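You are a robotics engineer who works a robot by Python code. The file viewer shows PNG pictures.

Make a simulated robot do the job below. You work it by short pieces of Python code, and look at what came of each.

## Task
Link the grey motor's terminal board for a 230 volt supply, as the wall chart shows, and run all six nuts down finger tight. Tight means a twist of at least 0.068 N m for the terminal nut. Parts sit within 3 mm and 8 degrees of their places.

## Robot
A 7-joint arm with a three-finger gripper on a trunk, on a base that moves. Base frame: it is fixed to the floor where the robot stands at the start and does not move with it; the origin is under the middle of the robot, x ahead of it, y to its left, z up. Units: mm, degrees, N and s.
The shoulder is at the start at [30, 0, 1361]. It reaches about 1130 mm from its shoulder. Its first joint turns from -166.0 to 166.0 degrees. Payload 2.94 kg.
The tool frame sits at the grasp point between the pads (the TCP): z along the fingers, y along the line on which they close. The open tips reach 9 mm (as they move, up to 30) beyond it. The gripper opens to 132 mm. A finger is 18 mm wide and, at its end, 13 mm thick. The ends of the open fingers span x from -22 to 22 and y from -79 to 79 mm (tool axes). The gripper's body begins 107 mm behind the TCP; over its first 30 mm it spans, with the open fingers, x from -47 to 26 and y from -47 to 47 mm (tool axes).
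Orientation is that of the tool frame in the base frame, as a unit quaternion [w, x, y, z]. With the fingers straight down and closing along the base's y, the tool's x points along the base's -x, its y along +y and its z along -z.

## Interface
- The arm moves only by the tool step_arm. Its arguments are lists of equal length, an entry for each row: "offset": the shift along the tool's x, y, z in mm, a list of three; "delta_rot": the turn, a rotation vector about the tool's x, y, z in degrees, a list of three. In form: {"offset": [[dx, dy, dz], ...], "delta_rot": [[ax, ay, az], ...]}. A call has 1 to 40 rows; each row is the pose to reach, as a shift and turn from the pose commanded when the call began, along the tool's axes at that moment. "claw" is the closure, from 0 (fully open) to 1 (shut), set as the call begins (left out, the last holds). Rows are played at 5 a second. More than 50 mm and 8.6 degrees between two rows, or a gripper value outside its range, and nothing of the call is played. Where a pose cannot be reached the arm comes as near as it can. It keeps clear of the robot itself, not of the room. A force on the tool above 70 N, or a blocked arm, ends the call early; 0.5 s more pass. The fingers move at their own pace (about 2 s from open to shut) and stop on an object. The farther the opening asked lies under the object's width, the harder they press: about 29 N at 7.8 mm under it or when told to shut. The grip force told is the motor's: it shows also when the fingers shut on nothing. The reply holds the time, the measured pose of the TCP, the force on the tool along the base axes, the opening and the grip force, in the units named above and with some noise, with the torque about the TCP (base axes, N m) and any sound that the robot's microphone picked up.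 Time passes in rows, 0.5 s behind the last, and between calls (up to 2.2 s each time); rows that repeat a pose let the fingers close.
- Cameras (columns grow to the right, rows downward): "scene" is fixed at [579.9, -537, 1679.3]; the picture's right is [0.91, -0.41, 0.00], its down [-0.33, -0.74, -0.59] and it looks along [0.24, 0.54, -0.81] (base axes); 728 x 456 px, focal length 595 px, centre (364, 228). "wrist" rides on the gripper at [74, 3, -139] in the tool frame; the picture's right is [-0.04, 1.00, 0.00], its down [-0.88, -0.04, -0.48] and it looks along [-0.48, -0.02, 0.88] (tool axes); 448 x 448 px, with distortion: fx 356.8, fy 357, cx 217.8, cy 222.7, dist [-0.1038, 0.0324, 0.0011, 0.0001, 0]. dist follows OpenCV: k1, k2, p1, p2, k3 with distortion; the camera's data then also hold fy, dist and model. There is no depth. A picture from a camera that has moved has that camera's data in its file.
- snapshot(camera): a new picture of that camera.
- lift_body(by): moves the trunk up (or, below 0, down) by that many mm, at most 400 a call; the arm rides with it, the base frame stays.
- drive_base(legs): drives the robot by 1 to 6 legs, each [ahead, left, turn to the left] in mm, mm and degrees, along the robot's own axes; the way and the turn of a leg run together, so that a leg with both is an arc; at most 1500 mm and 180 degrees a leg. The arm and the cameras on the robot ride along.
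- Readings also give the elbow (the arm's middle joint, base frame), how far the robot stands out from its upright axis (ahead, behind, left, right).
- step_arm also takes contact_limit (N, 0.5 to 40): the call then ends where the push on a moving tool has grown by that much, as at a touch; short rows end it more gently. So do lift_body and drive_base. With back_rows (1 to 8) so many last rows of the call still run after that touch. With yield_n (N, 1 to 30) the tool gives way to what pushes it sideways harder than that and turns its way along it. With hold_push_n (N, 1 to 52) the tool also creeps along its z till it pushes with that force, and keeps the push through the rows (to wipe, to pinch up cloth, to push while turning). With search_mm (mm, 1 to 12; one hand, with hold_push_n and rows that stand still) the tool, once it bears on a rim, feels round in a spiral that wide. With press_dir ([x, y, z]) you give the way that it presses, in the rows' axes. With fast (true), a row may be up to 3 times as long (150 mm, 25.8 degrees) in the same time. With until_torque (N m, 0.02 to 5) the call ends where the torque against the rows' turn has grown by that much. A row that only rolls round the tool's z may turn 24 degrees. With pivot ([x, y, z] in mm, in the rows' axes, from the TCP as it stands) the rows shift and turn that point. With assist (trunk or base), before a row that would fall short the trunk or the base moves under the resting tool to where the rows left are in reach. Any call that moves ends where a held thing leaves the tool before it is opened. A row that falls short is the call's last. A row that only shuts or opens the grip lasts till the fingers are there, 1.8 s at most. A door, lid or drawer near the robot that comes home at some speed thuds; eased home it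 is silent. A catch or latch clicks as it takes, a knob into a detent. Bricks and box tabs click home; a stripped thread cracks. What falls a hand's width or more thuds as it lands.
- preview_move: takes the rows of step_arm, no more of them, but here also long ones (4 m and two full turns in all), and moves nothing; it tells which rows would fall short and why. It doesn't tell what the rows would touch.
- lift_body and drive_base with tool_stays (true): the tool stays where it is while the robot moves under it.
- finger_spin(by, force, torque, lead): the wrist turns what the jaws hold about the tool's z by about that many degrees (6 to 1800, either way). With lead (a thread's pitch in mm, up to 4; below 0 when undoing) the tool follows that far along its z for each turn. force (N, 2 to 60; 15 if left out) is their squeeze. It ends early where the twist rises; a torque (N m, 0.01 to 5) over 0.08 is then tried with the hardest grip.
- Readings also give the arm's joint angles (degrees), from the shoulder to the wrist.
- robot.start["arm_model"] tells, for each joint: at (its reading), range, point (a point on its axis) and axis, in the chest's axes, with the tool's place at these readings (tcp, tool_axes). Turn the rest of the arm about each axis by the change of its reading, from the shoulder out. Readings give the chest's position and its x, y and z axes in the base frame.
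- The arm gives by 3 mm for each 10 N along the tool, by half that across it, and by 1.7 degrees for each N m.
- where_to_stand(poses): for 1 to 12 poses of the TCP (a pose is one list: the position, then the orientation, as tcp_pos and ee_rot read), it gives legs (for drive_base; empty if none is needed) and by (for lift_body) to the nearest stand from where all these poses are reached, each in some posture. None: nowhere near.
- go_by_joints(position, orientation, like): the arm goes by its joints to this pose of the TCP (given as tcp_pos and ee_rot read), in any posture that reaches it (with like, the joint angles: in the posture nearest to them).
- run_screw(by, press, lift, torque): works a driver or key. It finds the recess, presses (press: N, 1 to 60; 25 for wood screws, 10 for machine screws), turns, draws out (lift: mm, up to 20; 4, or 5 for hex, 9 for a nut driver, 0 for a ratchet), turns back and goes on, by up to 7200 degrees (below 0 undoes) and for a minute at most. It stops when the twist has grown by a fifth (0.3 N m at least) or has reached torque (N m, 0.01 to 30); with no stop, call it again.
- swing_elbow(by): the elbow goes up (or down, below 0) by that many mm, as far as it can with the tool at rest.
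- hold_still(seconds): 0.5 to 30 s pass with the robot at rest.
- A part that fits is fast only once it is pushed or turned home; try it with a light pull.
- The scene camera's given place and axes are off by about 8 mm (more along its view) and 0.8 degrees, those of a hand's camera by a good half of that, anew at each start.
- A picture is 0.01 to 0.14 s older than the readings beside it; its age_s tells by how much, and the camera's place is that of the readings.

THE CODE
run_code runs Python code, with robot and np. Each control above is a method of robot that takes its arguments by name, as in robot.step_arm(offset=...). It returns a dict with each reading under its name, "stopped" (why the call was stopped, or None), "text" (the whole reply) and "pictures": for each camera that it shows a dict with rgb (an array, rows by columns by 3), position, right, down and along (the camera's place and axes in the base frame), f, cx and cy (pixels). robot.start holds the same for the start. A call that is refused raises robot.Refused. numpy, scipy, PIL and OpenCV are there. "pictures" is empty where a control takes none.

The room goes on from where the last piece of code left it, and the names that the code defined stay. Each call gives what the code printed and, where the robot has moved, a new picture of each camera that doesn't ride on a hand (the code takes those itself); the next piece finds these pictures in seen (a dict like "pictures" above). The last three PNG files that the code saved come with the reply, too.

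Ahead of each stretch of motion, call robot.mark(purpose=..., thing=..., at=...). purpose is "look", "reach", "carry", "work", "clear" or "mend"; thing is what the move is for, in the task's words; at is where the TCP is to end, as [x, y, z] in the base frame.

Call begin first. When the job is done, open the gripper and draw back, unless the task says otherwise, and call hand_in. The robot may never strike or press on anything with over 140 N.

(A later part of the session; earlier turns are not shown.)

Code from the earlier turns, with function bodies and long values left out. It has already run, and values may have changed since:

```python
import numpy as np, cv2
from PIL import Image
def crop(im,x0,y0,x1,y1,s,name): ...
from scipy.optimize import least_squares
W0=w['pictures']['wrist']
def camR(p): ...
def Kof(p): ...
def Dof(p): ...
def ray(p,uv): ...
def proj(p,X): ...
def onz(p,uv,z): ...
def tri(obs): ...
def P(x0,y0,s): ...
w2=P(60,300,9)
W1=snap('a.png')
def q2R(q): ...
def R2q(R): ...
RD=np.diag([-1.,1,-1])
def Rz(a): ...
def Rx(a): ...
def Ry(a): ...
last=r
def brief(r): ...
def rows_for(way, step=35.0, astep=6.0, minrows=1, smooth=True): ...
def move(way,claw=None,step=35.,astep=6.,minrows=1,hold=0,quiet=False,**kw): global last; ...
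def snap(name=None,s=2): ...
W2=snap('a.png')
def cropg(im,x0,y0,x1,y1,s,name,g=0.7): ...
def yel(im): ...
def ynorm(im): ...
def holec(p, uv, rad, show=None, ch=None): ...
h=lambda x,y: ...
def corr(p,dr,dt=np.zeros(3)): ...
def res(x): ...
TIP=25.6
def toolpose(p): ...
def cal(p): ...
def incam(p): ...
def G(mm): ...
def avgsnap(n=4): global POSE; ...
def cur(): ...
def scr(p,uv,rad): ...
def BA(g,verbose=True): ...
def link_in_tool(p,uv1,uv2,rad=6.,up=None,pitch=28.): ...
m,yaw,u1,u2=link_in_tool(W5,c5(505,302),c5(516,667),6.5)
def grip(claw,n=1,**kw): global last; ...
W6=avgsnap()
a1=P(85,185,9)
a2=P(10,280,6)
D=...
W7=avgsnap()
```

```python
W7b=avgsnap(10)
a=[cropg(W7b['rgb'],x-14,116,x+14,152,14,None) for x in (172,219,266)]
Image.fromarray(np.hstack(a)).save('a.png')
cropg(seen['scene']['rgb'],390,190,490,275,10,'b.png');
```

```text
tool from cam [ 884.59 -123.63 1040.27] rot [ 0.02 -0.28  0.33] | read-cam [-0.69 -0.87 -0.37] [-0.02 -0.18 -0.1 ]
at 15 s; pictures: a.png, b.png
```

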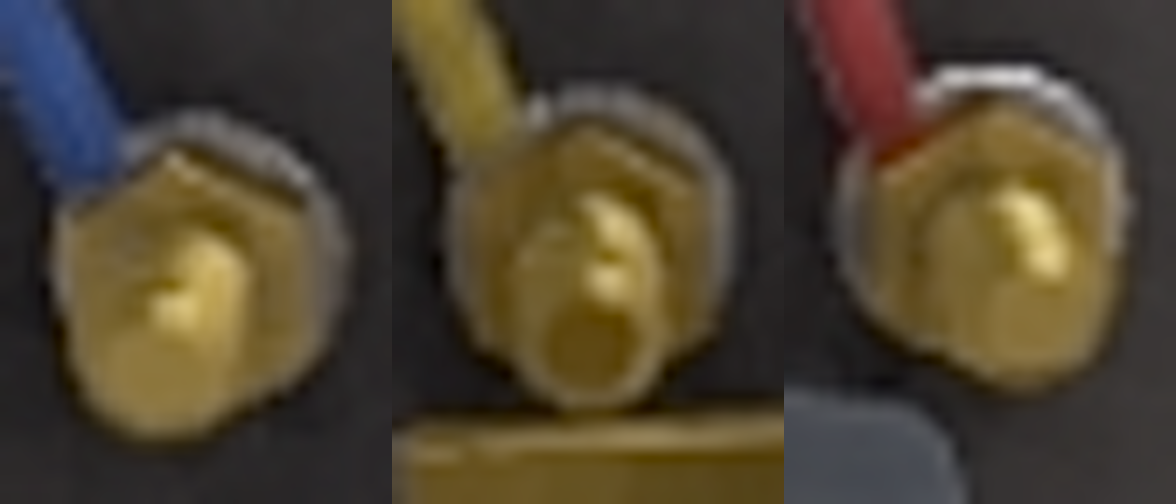

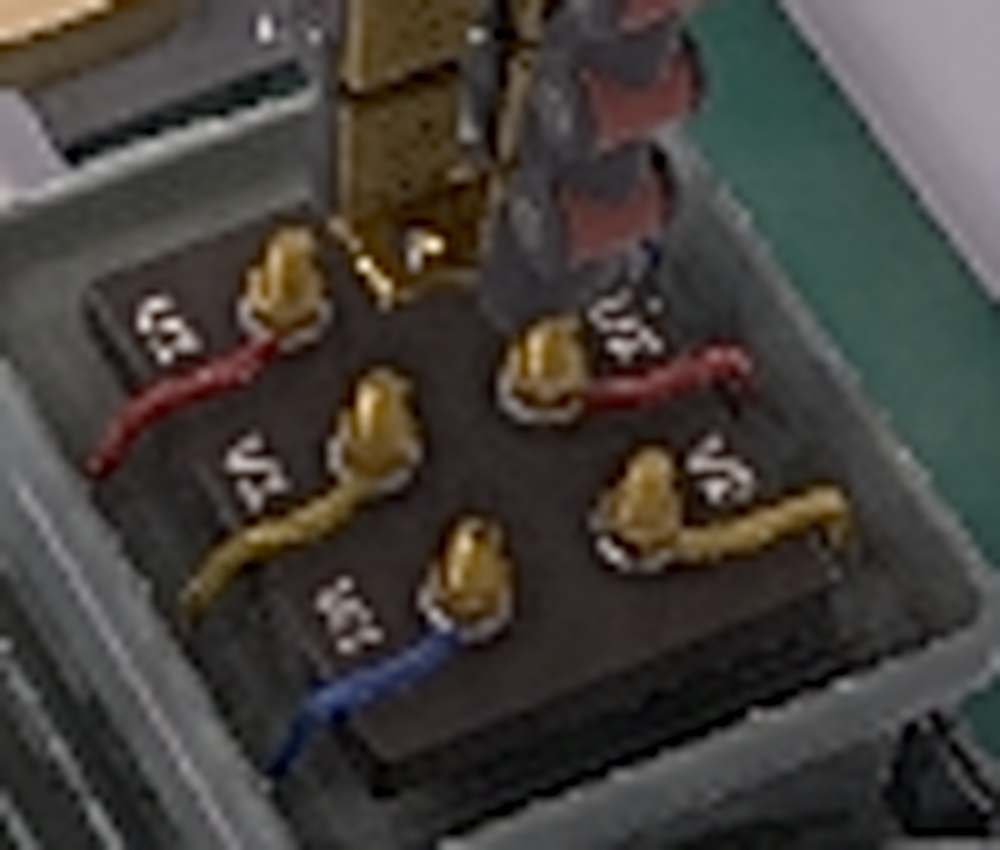

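```python
tips7={'W1':P(158,116,14)(152,378),'V1':P(205,116,14)(194,349),'U1':P(252,116,14)(251,330)}
wash7={'W1':P(158,116,14)(203,250),'V1':P(205,116,14)(199,226),'U1':P(252,116,14)(198,205)}
C7=cal(W7)
for z in (979,980,981,982,983):
    Q={k:onz(C7,v,z) for k,v in tips7.items()}; print(z,Q,np.linalg.norm(Q['W1']-Q['U1']))
for z in (962,964,966):
    Q={k:onz(C7,v,z) for k,v in wash7.items()}; print(z,Q,np.linalg.norm(Q['W1']-Q['U1']))
for k in ('W1','V1','U1'):
    print(k,tri([(cal(p),uv) for p,uv in D[k]]+[(C7,tips7[k])]))
```

```text
979 {'W1': array([ 871.2 , -153.53,  979.  ]), 'V1': array([ 870.8 , -124.84,  979.  ]), 'U1': array([870.63, -95.66, 979.  ])} 57.86572274628837
980 {'W1': array([ 870.91, -153.38,  980.  ]), 'V1': array([ 870.51, -124.84,  980.  ]), 'U1': array([870.34, -95.81, 980.  ])} 57.576138423060506
981 {'W1': array([ 870.63, -153.23,  981.  ]), 'V1': array([ 870.23, -124.83,  981.  ]), 'U1': array([870.05, -95.95, 981.  ])} 57.28655409983267
982 {'W1': array([ 870.34, -153.08,  982.  ]), 'V1': array([ 869.94, -124.83,  982.  ]), 'U1': array([869.77, -96.09, 982.  ])} 56.99696977660481
983 {'W1': array([ 870.05, -152.93,  983.  ]), 'V1': array([ 869.65, -124.82,  983.  ]), 'U1': array([869.48, -96.23, 983.  ])} 56.70738545337693
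962 {'W1': array([ 870.41, -153.3 ,  962.  ]), 'V1': array([ 870.15, -124.57,  962.  ]), 'U1': array([869.83, -95.8 , 962.  ])} 57.50468694007511
964 {'W1': array([ 869.88, -153.03,  964.  ]), 'V1': array([ 869.63, -124.56,  964.  ]), 'U1': array([869.31, -96.06, 964.  ])} 56.974258138222375
966 {'W1': array([ 869.36, -152.76,  966.  ]), 'V1': array([ 869.11, -124.55,  966.  ]), 'U1': array([868.79, -96.32, 966.  ])} 56.44382933636966
W1 (array([ 870.69, -153.73,  982.48]), [0.38, 1.33, 0.41, 0.83])
V1 (array([ 870.04, -125.38,  983.61]), [0.81, 1.43, 0.77])
U1 (array([869.4 , -97.29, 984.15]), [1.07, 1.48, 0.93])
at 15 s; pictures: none, as the robot has not moved
```

```python
GRID={'W1':(-14,-28),'V1':(-14,0),'U1':(-14,28),'V2':(14,-28),'U2':(14,0),'W2':(14,28)}
def boardfit(p,tips,x0=(884,-125,985,0.5),prior=None):
    C=cal(p)
    def pts(x): return {k:np.array(x[:3])+Rz(x[3])@np.array([*g,0.]) for k,g in GRID.items()}
    def res(x):
        Q=pts(x); r=np.concatenate([proj(C,Q[k])[0]-uv for k,uv in tips.items()])
        if prior is not None: r=np.r_[r,(x-np.array(prior[0]))/np.array(prior[1])*0.25]
        return r
    s=least_squares(res,x0); print('board',s.x,'res',s.fun); return s.x,pts(s.x)
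bx,Q=boardfit(W7,tips7)
m=np.array([0.65,-0.12,21.9])
t,R=cur()
Rt=Rz(bx[3])@RD
tgt=bx[:3]+np.array([0,0,5.0])-Rt@m;print(tgt)
move([(tgt,Rt)],step=12,contact_limit=4)
W8=avgsnap(8)
cropg(W8['rgb'],140,110,300,240,7,'a.png');
```

```text
board [ 883.03 -124.51  985.43    0.58] res [-0.15 -0.05  0.29  0.12 -0.15 -0.07]
[ 883.68 -124.39 1012.33]
t 16.8 tcp [883.7, -124.2, 1011.3] q [0.002, -0.002, 1.0, 0.0] F [-0.3, 0.2, 0.0] T [-0.01, 0.0, -0.04] gap 13.9 gf 17.2 stop None
    joints allow a turn about the tool's z of: [170.0, -160.0]
tool from cam [ 886.17 -125.11 1011.82] rot [ 0.13 -0.02  0.3 ] | read-cam [-2.47  0.91 -0.52] [-0.12 -0.21 -0.07]
at 17 s; pictures: scene, a.png
```

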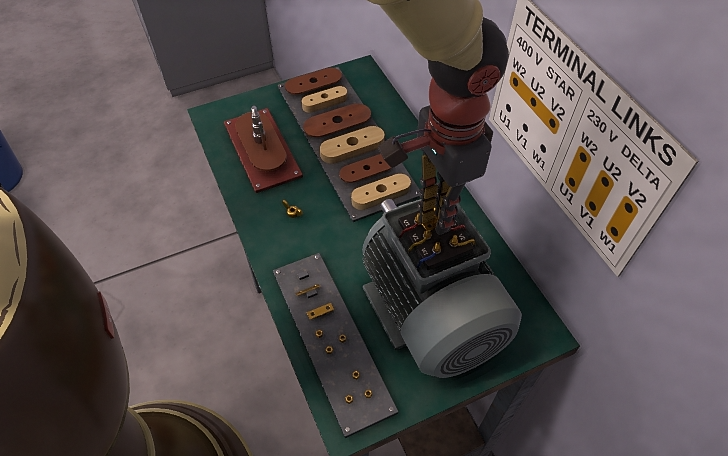

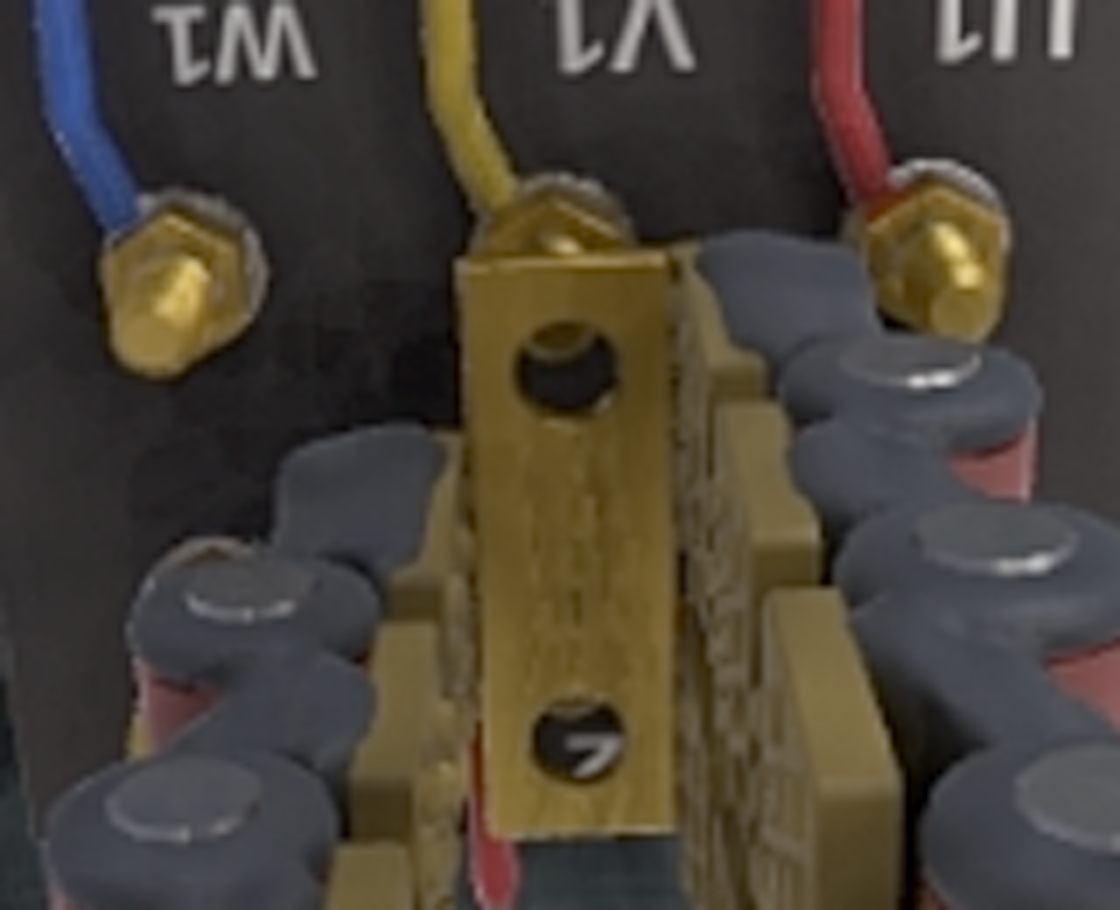

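```python
a=[cropg(W8['rgb'],x-14,134,x+14,174,14,None) for x in (164,220,274)]
Image.fromarray(np.hstack(a)).save('a.png')
c8=P(140,110,7)
tips8={'W1':c8(153,338),'U1':c8(963,308)}
bx,Q=boardfit(W8,tips8)
t,R=cur()
print('board in tool',R.T@(bx[:3]-t),'link',link_in_tool(W8,u1,u2,6.5,))
print({k:proj(cal(W8),v)[0] for k,v in Q.items()},tips8)
```

```text
board [ 883.9  -125.74  984.87    0.73] res [ 0. -0. -0. -0.]
board in tool [ 2.28 -0.68 26.96] link (array([-0.52, -0.08, 23.36]), np.float64(0.2712389901869218), array([220.99, 163.47]), array([222.16, 215.51]))
{'W1': array([161.43, 157.86]), 'V1': array([219.16, 155.53]), 'U1': array([277.14, 153.57]), 'V2': array([167.34, 209.45]), 'U2': array([221.11, 207.52]), 'W2': array([275.08, 205.68])} {'W1': (161.42857142857142, 157.85714285714286), 'U1': (277.1428571428571, 153.57142857142856)}
at 17 s; pictures: a.png
```

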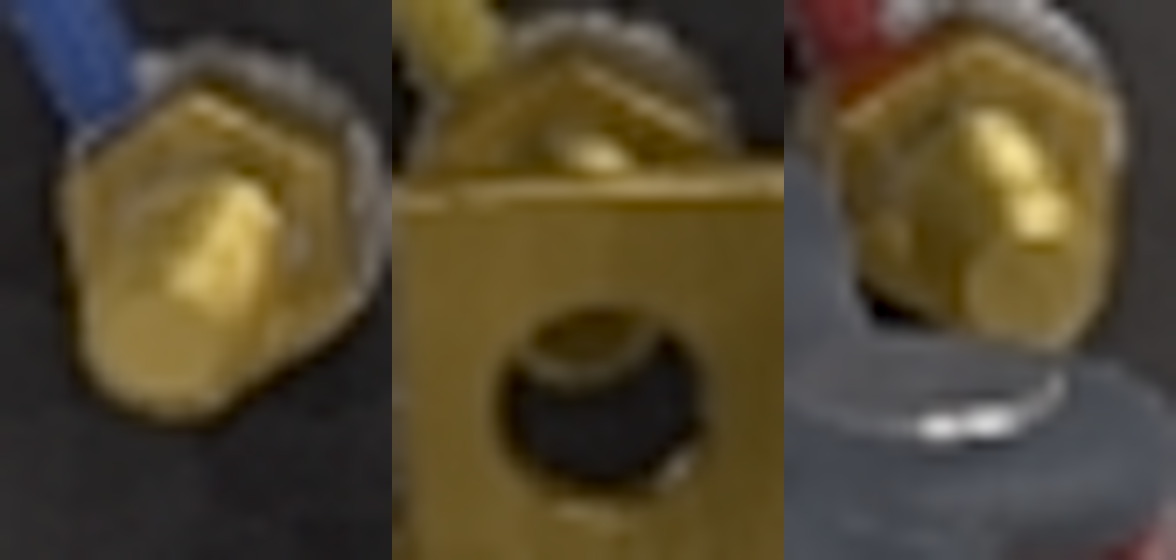

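```python
m=np.array([0.55,-0.12,22.1])
Rt=Rz(bx[3])@RD
base=bx[:3]-Rt@m
print(t,base)
move([(base+[0,0,2.5],Rt),(base+[0,0,-5],Rt)],step=2.5,contact_limit=3)
W9=avgsnap(6)
cropg(W9['rgb'],140,110,300,240,7,'a.png');
```

```text
[ 886.17 -125.11 1011.82] [ 884.45 -125.62 1006.97]
t 18.5 tcp [882.6, -124.5, 1002.4] q [0.001, -0.007, 1.0, 0.001] F [0.4, 1.0, 0.1] T [-0.01, 0.01, -0.03] gap 13.9 gf 17.4 stop None
    joints allow a turn about the tool's z of: [170.0, -160.0]
tool from cam [ 884.2  -126.11 1002.93] rot [ 0.01 -0.03  0.9 ] | read-cam [-1.6   1.61 -0.53] [ 0.11 -0.09 -0.09]
at 18 s; pictures: scene, a.png
```

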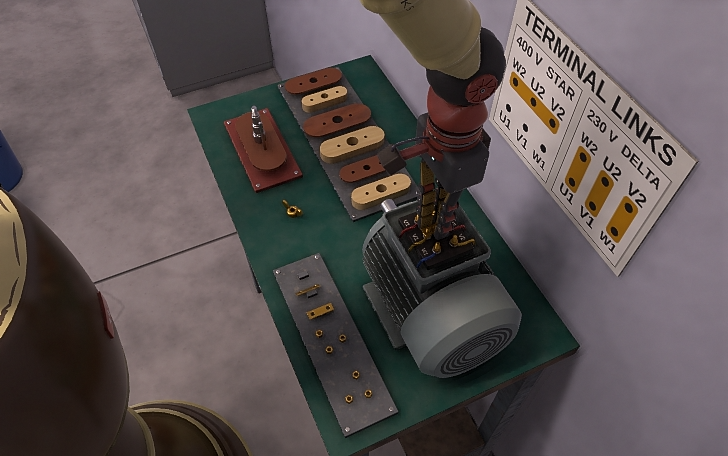

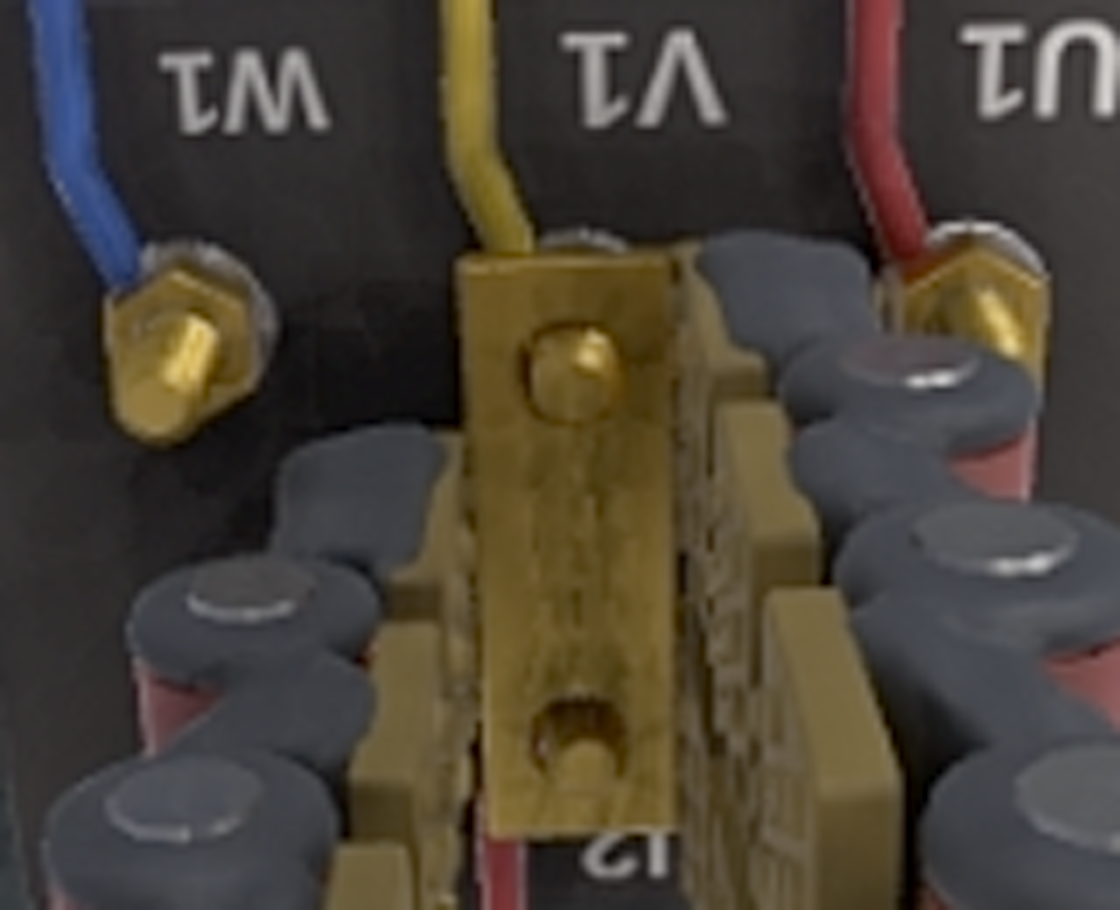

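```python
t,R=cur()
move([(t+[0,0.1,-10],None)],step=1.5,contact_limit=2.5)
W10=avgsnap(6)
cropg(W10['rgb'],140,110,300,240,7,'a.png');
```

```text
t 20.6 tcp [883.2, -125.4, 997.3] q [0.001, -0.007, 1.0, 0.001] F [0.1, 0.0, 0.2] T [-0.03, 0.02, 0.04] gap 13.9 gf 17.8 stop stopped in row 8: the force on the tool changed by as much as was asked; the commanded pose now lies on the row's line, as far along as the tool got
    joints allow a turn about the tool's z of: [170.0, -160.0] | stopped in row 8: the force on the tool changed by as much as was asked; the commanded pose now lies on the row's line, as far along as the tool got
tool from cam [ 882.55 -126.17  996.59] rot [0.08 0.08 0.94] | read-cam [0.65 0.77 0.71] [ 0.03 -0.19 -0.14]
at 21 s; pictures: scene, a.png
```

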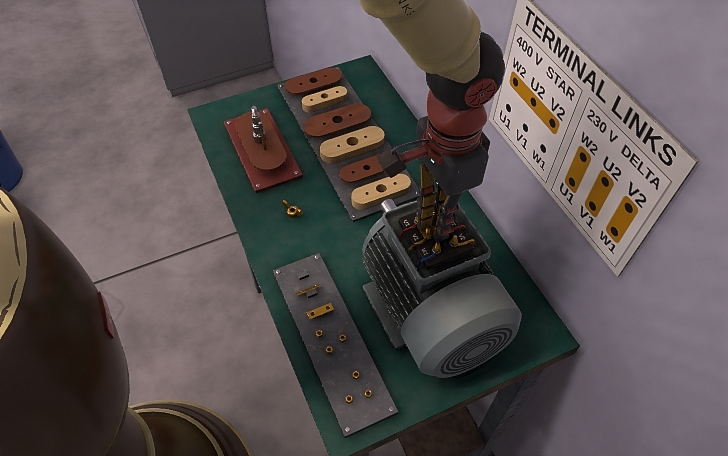

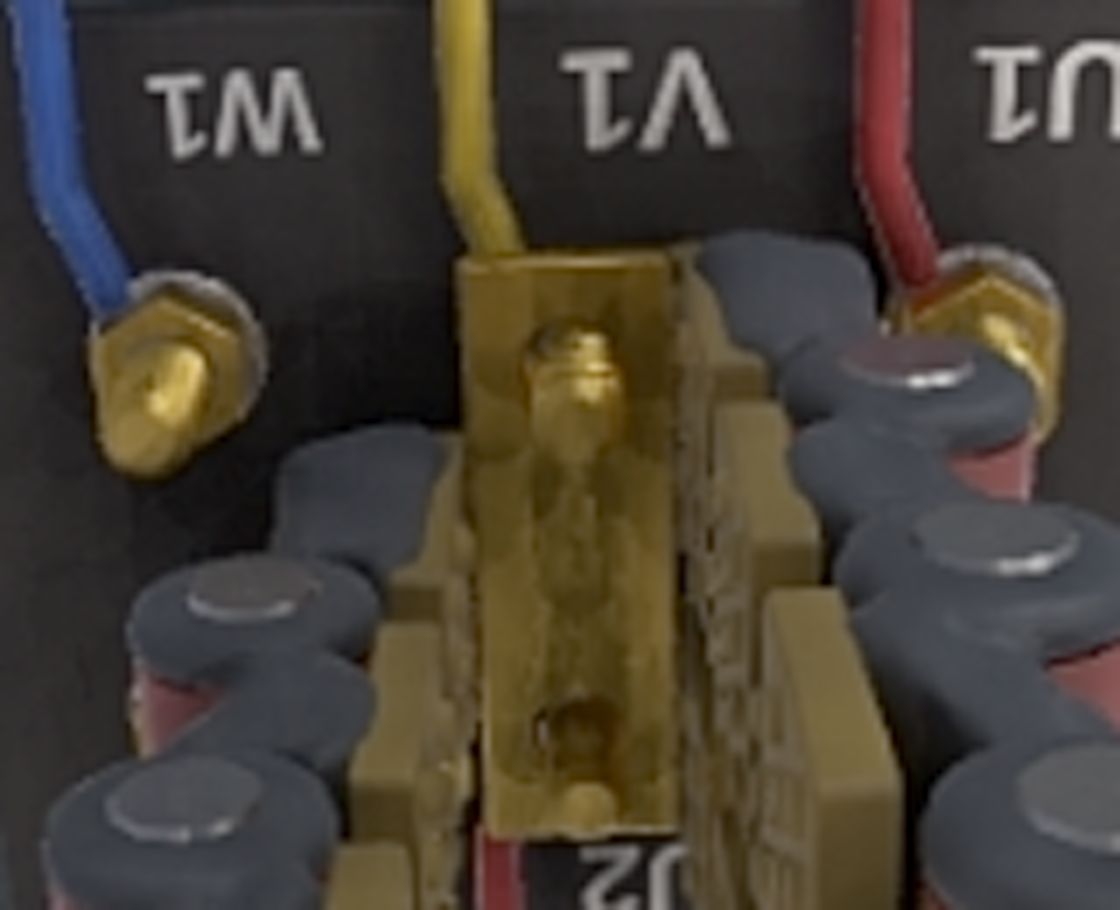

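```python
robot.mark(purpose='clear',thing='first link',at=[883,-125,1040])
grip(G(17.5))
t,R=cur()
move([(t+[0,0,20],None),(t+[-8,3,50],RD)],step=22)
W11=avgsnap(6)
cropg(W11['rgb'],140,90,300,230,7,'a.png');
robot.mark(purpose='reach',thing='second link',at=[707.8,-82.7,804])
move([([800,-105,1045],RD),([725,-86,970],RD),([707.8,-82.7,880],RD),([707.8,-82.7,822],Rz(0.3)@RD)],claw=G(22),step=38)
W12=avgsnap(6)
cropg(W12['rgb'],110,100,330,260,5,'b.png');
```

```text
t 21.5 tcp [883.7, -125.7, 997.2] q [0.001, -0.007, 1.0, 0.0] F [0.1, -0.6, 0.1] T [0.0, 0.0, 0.02] gap 17.1 gf 0.1 stop None
    mean force: [-0.29, 0.08, 0.41] | joints allow a turn about the tool's z of: [170.0, -160.0]
t 22.8 tcp [875.6, -121.3, 1044.6] q [0.002, -0.003, 1.0, -0.001] F [-0.3, -0.1, -0.6] T [-0.02, 0.01, 0.0] gap 17.1 gf 0.0 stop None
    joints allow a turn about the tool's z of: [170.0, -160.0]
tool from cam [ 876.39 -122.42 1046.85] rot [-0.13 -0.03  0.37] | read-cam [-0.79  1.12 -2.25] [ 0.01 -0.2  -0.03]
t 25.6 tcp [706.4, -81.3, 821.1] q [-0.003, 0.002, 1.0, -0.002] F [-0.3, 0.3, 0.3] T [-0.01, -0.02, 0.01] gap 22.5 gf 0.2 stop None
    joints allow a turn about the tool's z of: [330.0, -330.0]
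tool from cam [706.48 -81.63 821.51] rot [-0.01  0.45 -0.24] | read-cam [-0.08  0.33 -0.41] [-0.22 -0.11  0.01]
at 26 s; pictures: scene, a.png, b.png
```

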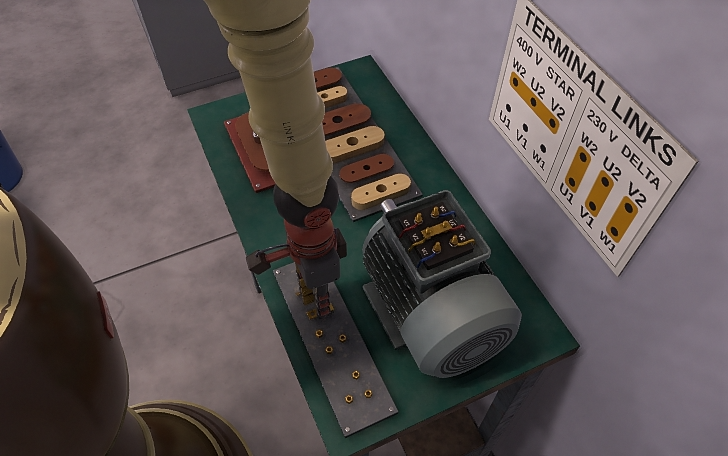

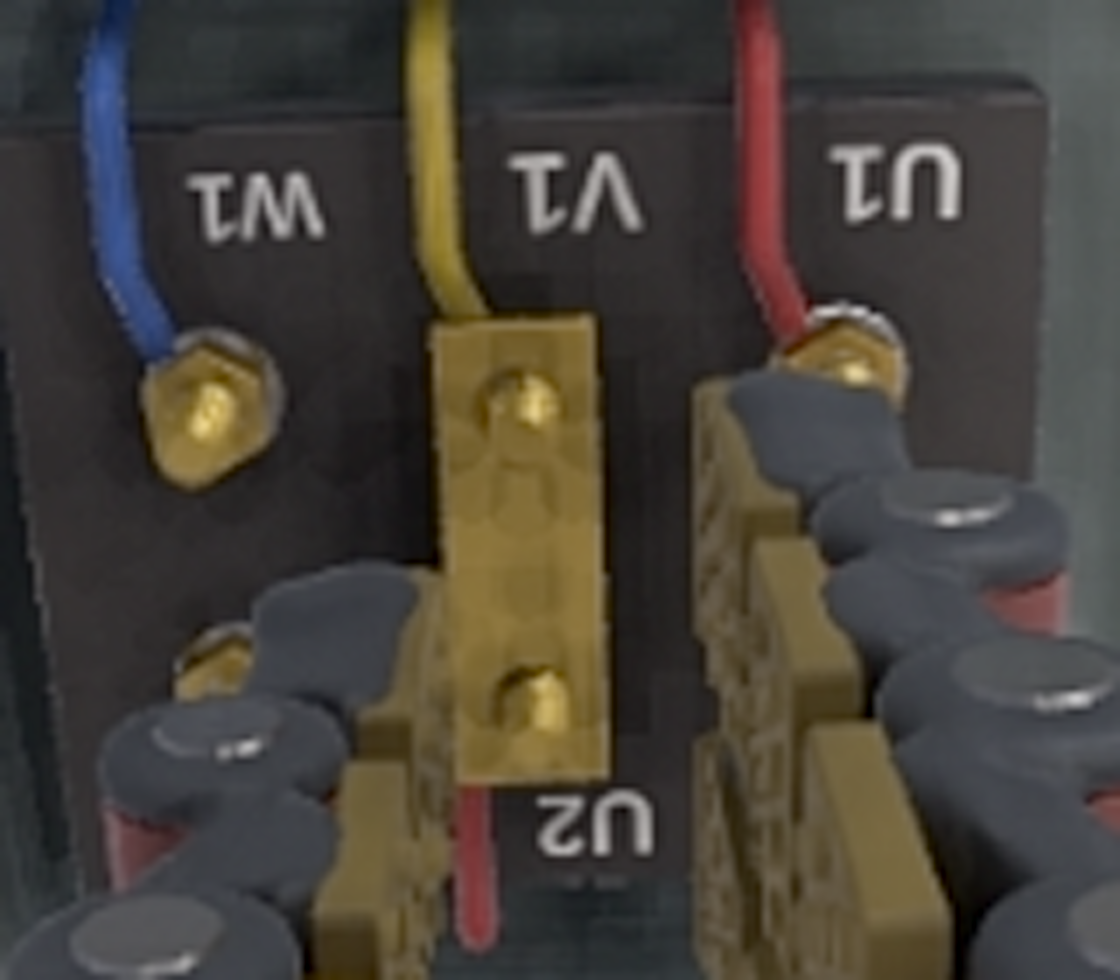

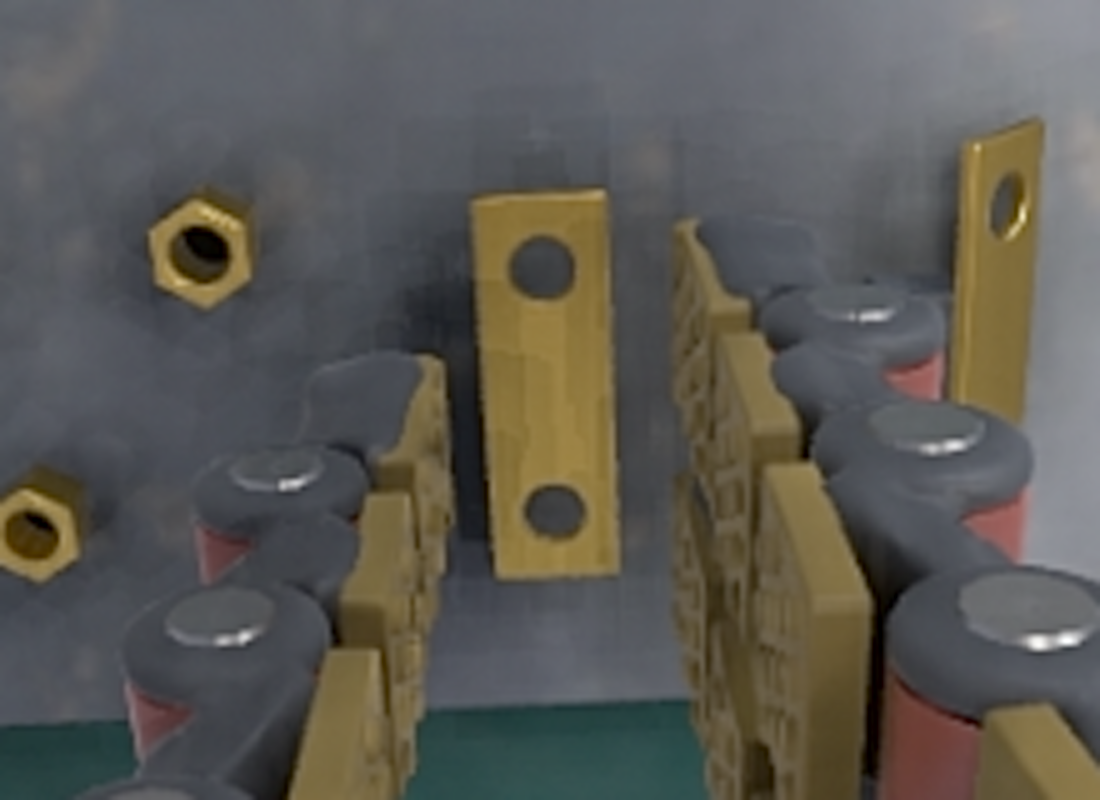

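```python
c=P(110,100,5)
m,yaw,_,_=link_in_tool(W12,c(542,267),c(555,511));print(m,yaw)
t,R=cur();print('link world',t+R@m)
Rt=Rz(np.degrees(np.arctan2(-(R@Rz(yaw))[1,0],-(R@Rz(yaw))[0,0])))@RD
tgt=t+R@m-Rt@np.array([0,0,TIP-2.6])
move([(tgt,Rt)],step=8,contact_limit=5)
W13=avgsnap()
m,yaw,u1,u2=link_in_tool(W13,u1,u2,6.5);print(m,yaw)
cropg(W13['rgb'],150,120,290,250,7,'a.png');
```

```text
[-0.82 -1.15 40.5 ] -1.011683841791705
link world [706.97 -82.79 781.  ]
t 26.7 tcp [706.7, -83.6, 803.4] q [0.003, -0.007, 1.0, 0.001] F [0.0, -0.4, 0.1] T [0.0, -0.02, 0.0] gap 22.5 gf 0.0 stop None
    joints allow a turn about the tool's z of: [330.0, -330.0]
tool from cam [707.   -84.93 803.84] rot [ 0.07 -0.11  0.84] | read-cam [-0.3   1.33 -0.44] [ 0.05 -0.23 -0.04]
[-0.6   1.19 22.56] 0.0846009886714754
at 27 s; pictures: scene, a.png
```

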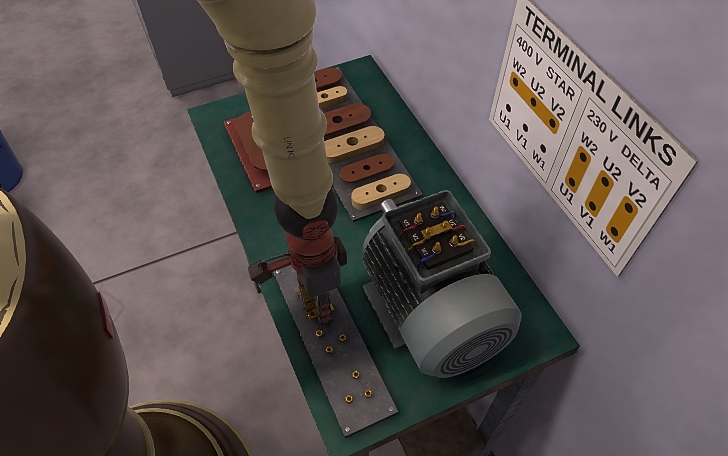

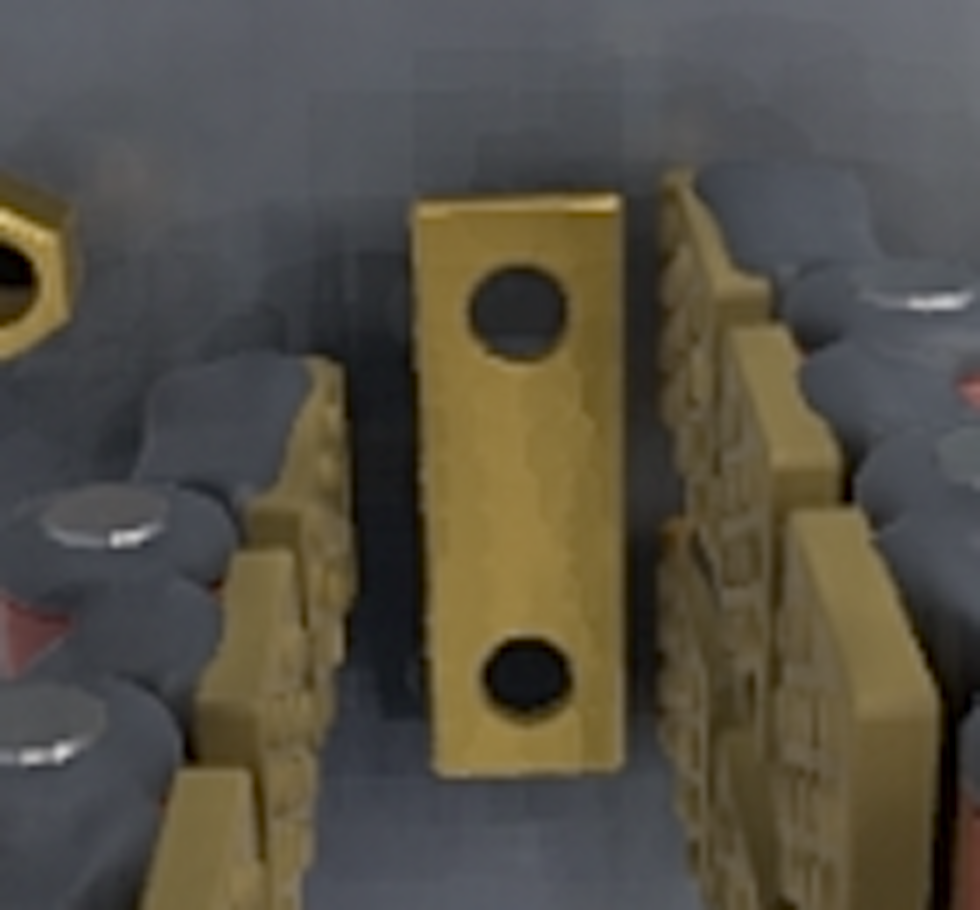

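```python
t,R=cur()
move([(t+R@np.array([0,0.9,0]),None)],claw=G(8),hold=4)
W14=avgsnap()
m,yaw,u1,u2=link_in_tool(W14,u1,u2,6.5);print(m,yaw)
assert 12.5<last['finger_gap']<15
robot.mark(purpose='carry',thing='second link onto studs U1 and W2',at=[883,-97.5,999])
t,R=cur(); RB=Rz(0.7)@RD
move([(t+[0,0,30],None),([740,-86,975],RB),([820,-93,1040],RB),([883.5,-97.5,1030],RB)],step=38)
W15=avgsnap(8)
m,yaw,u1,u2=link_in_tool(W15,u1,u2,6.5);print(m,yaw)
cropg(W15['rgb'],90,100,270,240,6,'a.png');
```

```text
t 28.4 tcp [705.1, -81.8, 803.0] q [0.001, -0.009, 1.0, -0.001] F [0.0, 0.0, 0.9] T [0.01, 0.0, 0.01] gap 14.0 gf 17.5 stop None
    mean force: [-0.12, 0.0, 0.5] | joints allow a turn about the tool's z of: [330.0, -330.0]
tool from cam [707.82 -82.3  803.39] rot [-0.04  0.01  0.98] | read-cam [-2.72  0.5  -0.39] [-0.08 -0.13  0.05]
[-0.48 -0.14 22.52] 0.0027383015447942105
t 30.3 tcp [733.6, -83.8, 959.8] q [0.006, -0.01, 1.0, -0.002] F [-0.3, -0.5, 0.2] T [-0.02, -0.04, 0.02] gap 8.5 gf 0.0 stop stopped in row 8: the held thing left the tool; the commanded pose is now the measured one
    joints allow a turn about the tool's z of: [170.0, -170.0] | stopped in row 8: the held thing left the tool; the commanded pose is now the measured one
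tool from cam [734.3  -84.79 961.13] rot [-0.07 -0.47  1.04] | read-cam [-0.7   0.99 -1.33] [-0.16 -0.21  0.11]
[15.26 -0.36 -9.79] -8.105757473646069
at 30 s; pictures: scene, a.png
```

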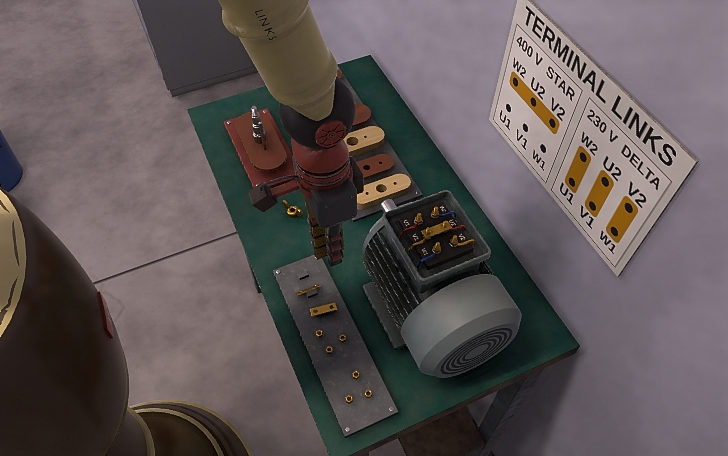

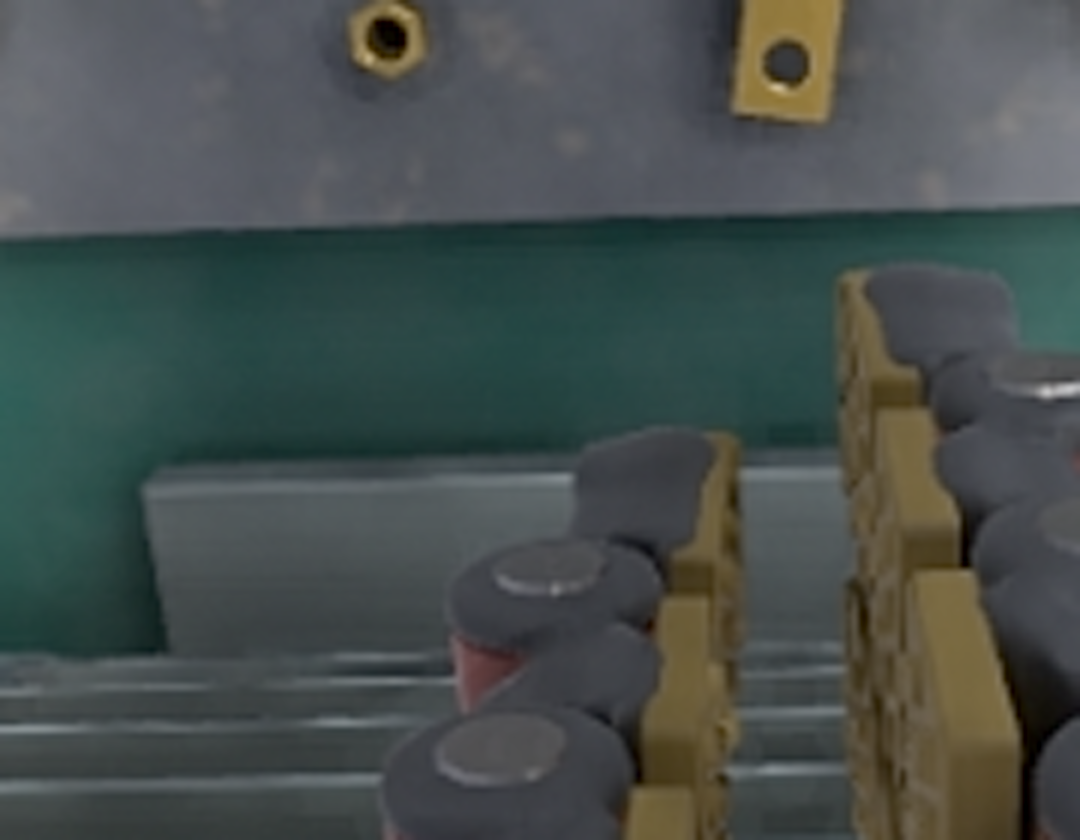

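```python
print(last['text'])
cropg(W15['rgb'],110,30,320,140,5,'a.png');
cropg(seen['scene']['rgb'],285,265,355,335,13,'b.png');
Image.fromarray(np.hstack([cropg(W6['rgb'],180,130,270,240,7,None),cropg(W14['rgb'],180,130,270,240,7,None)])).save('c.png')
```

```text
time_s: 30.3
tcp_pos: [733.6, -83.8, 959.8]
ee_rot: [0.006, -0.01, 1.0, -0.002]
wrist_force: [-0.3, -0.5, 0.2]
wrist_torque: [-0.02, -0.04, 0.02]
finger_gap: 8.5
grasp_force: 0.0
joint angles: [0.6, 27.3, 37.3, 99.7, -0.4, 14.8, -1.4]
elbow: [570.7, -81.8, 1615.4]
joints allow a turn about the tool's z of: [170.0, -170.0]
trunk travel left (down, up): [-425.0, 115.0]
robot x, y, heading: [221.6, -76.5, -0.3]
stands out: [560.0, 284.0, 275.0, 270.0]
chest position: [225.3, -77.7, 1361.4]
chest axes: [[1.0, -0.0025, -0.0056], [0.0025, 1.0, -0.001], [0.0056, 0.001, 1.0]]
stopped in row 8: the held thing left the tool; the commanded pose is now the measured one
at 30 s; pictures: a.png, b.png, c.png
```

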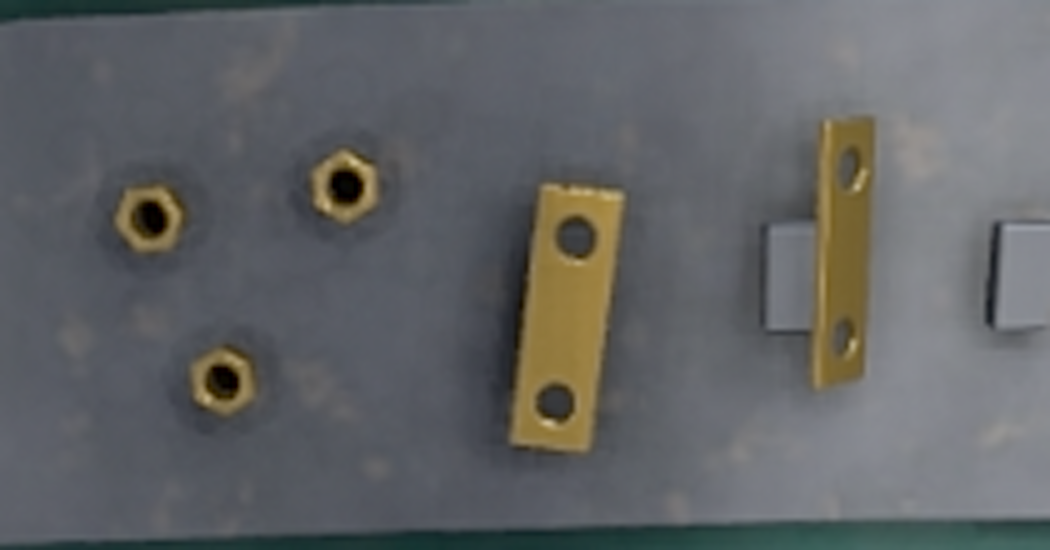

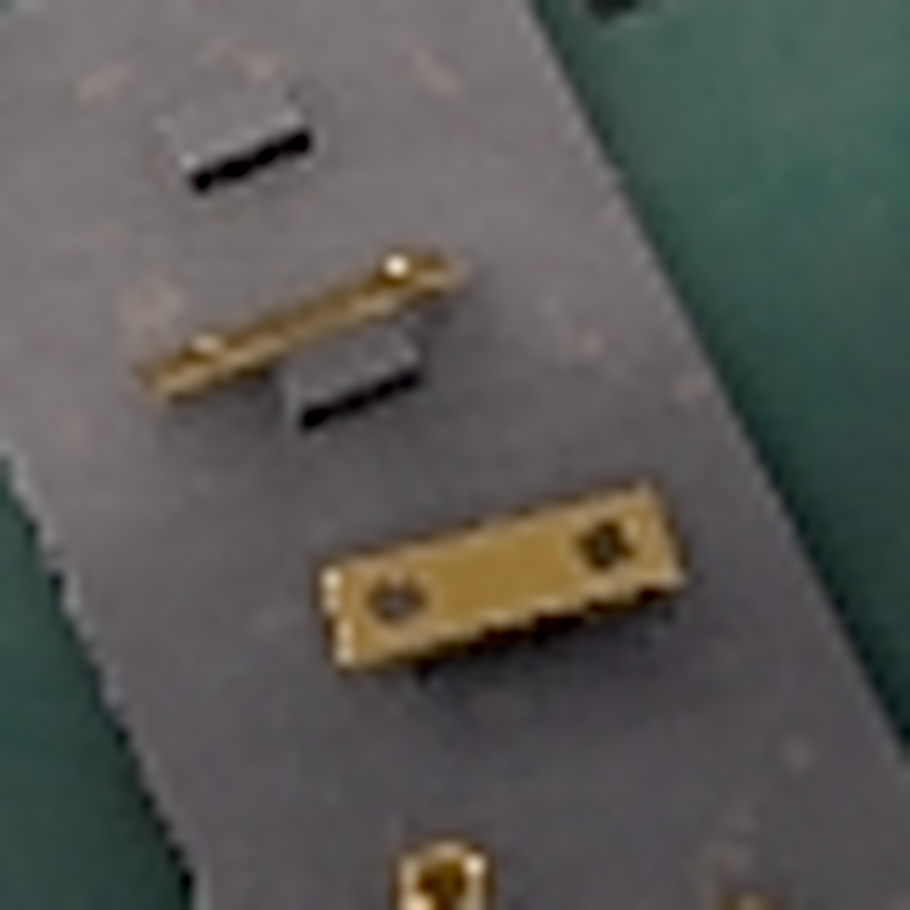

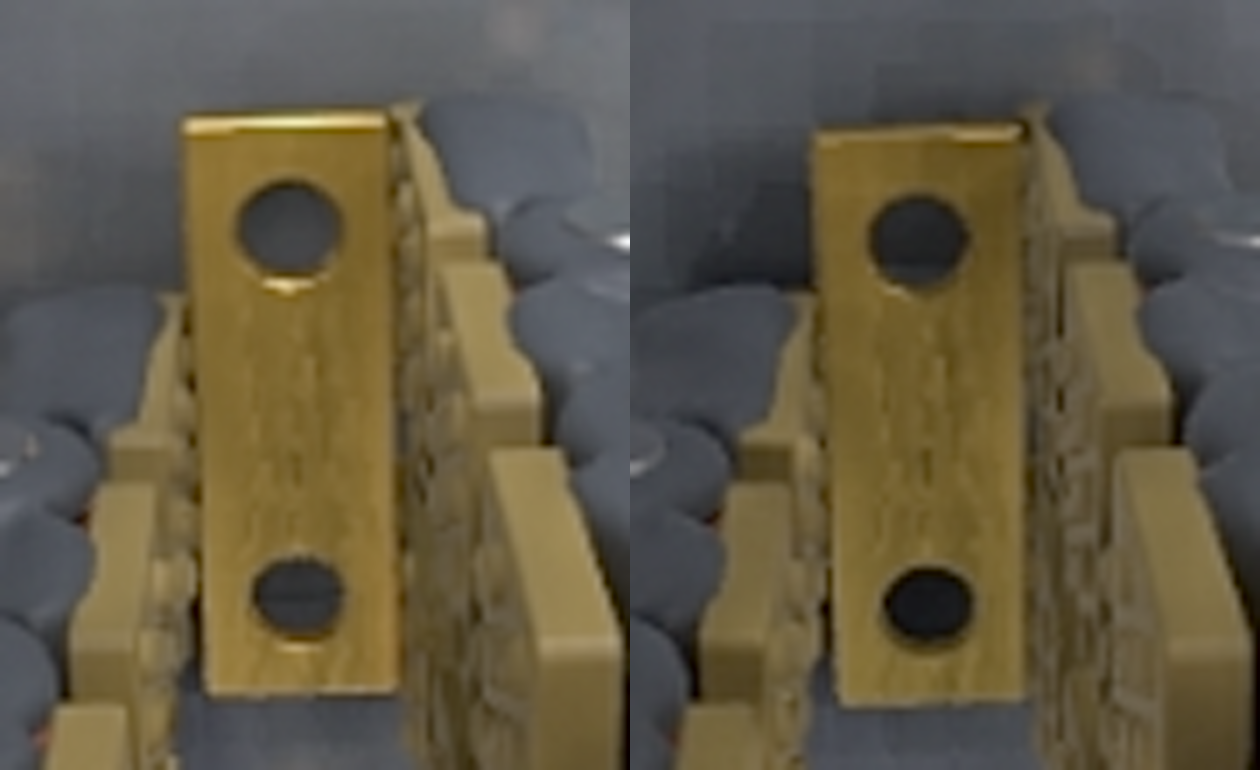

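```python
c=P(110,30,5)
m,yaw,a_,b_=link_in_tool(W15,c(576,237),c(555,402),4.0);t,R=cur();print(m,yaw,'link world',t+R@m)
Lw=t+R@m; 
def yawof(R): return np.degrees(np.arctan2(-R[1,0],-R[0,0]))
ya=yawof(R@Rz(yaw));print(ya)
C=cal(W15)
print(onz(C,a_,781),onz(C,b_,781))
for nm,uv in {'n1':(345,186),'n2':(223,381),'n3':(150,218)}.items(): print(nm,onz(C,c(*uv),777))
for uv in ((765,224),(765,331),(1000,222),(997,327)): print('block',onz(C,c(*uv),780))
L=(onz(C,a_,781)+onz(C,b_,781))/2
robot.mark(purpose='mend',thing='second link, grip anew',at=[L[0],L[1],802])
move([([L[0],L[1],880],Rz(ya)@RD),([L[0],L[1],821],Rz(ya)@RD)],claw=G(22),step=30)
W16=avgsnap(6)
cropg(W16['rgb'],110,100,330,260,5,'b.png');
```

```text
[ 21.78   3.03 180.61] 8.803881781866146 link world [713.96 -82.35 780.35]
-7.764026463941248
[700.   -80.48 781.  ] [727.72 -84.25 781.  ]
n1 [ 691.54 -119.51  777.  ]
n2 [ 723.8  -143.08  777.  ]
n3 [ 695.89 -153.25  777.  ]
block [698.21 -48.49 780.  ]
block [715.98 -47.78 780.  ]
block [697.77  -8.44 780.  ]
block [715.25  -7.31 780.  ]
t 32.1 tcp [711.6, -82.3, 819.4] q [0.001, 0.067, 0.998, -0.001] F [-0.4, 0.2, 0.7] T [-0.01, 0.0, -0.03] gap 22.3 gf 0.0 stop None
    joints allow a turn about the tool's z of: [320.0, -340.0]
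tool from cam [711.71 -82.49 818.95] rot [ 0.08  0.11 -7.8 ] | read-cam [-0.11  0.19  0.45] [-0.2  -0.21  0.12]
at 32 s; pictures: scene, b.png
```

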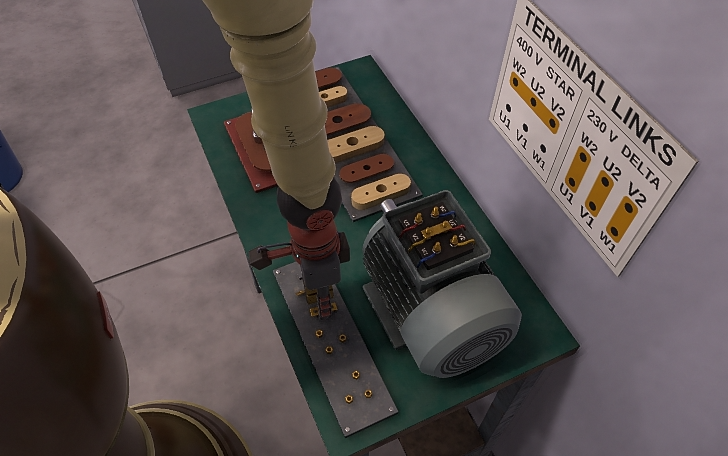

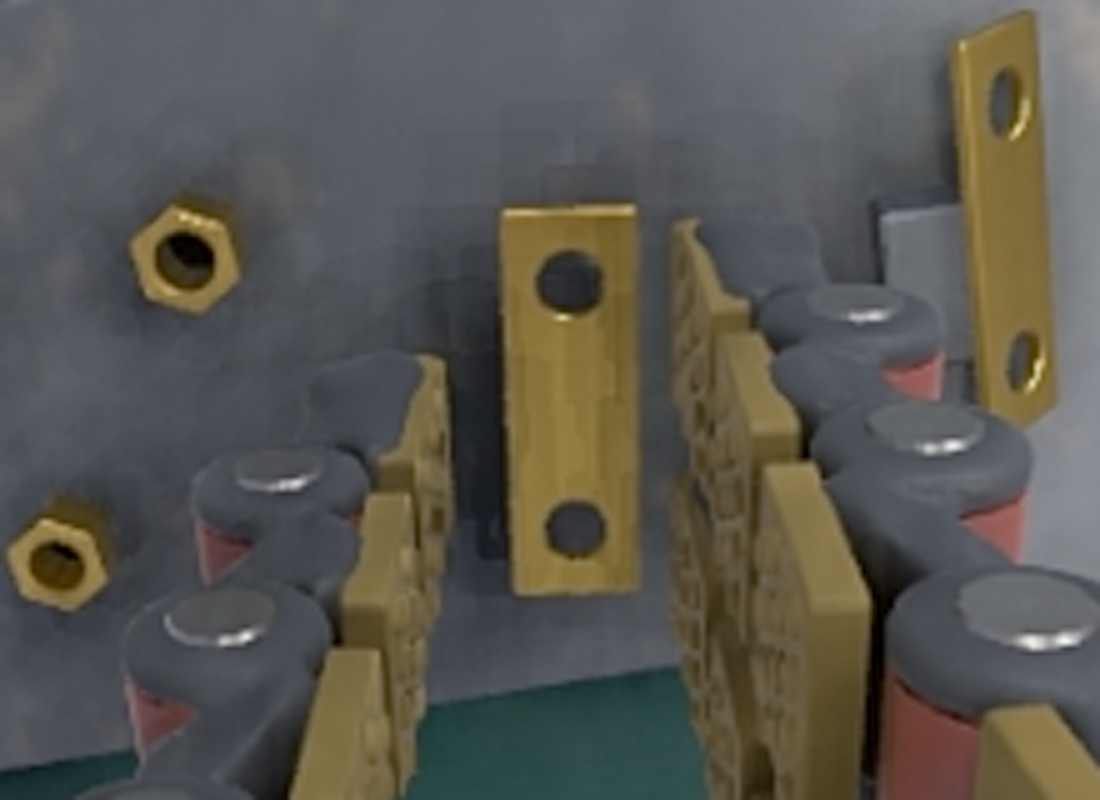

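```python
cropg(W15['rgb'],250,45,345,115,12,'a.png');
c=P(110,100,5)
m,yaw,_,_=link_in_tool(W16,c(570,283),c(576,529));print(m,yaw)
t,R=cur();print('link world',t+R@m)
cropg(W16['rgb'],270,90,400,200,9,'b.png');
cropg(W12['rgb'],270,90,400,220,8,'c.png');
```

```text
[-1.3   1.34 37.03] 0.0720104913059884
link world [713.11 -81.29 781.92]
at 32 s; pictures: a.png, b.png, c.png
```

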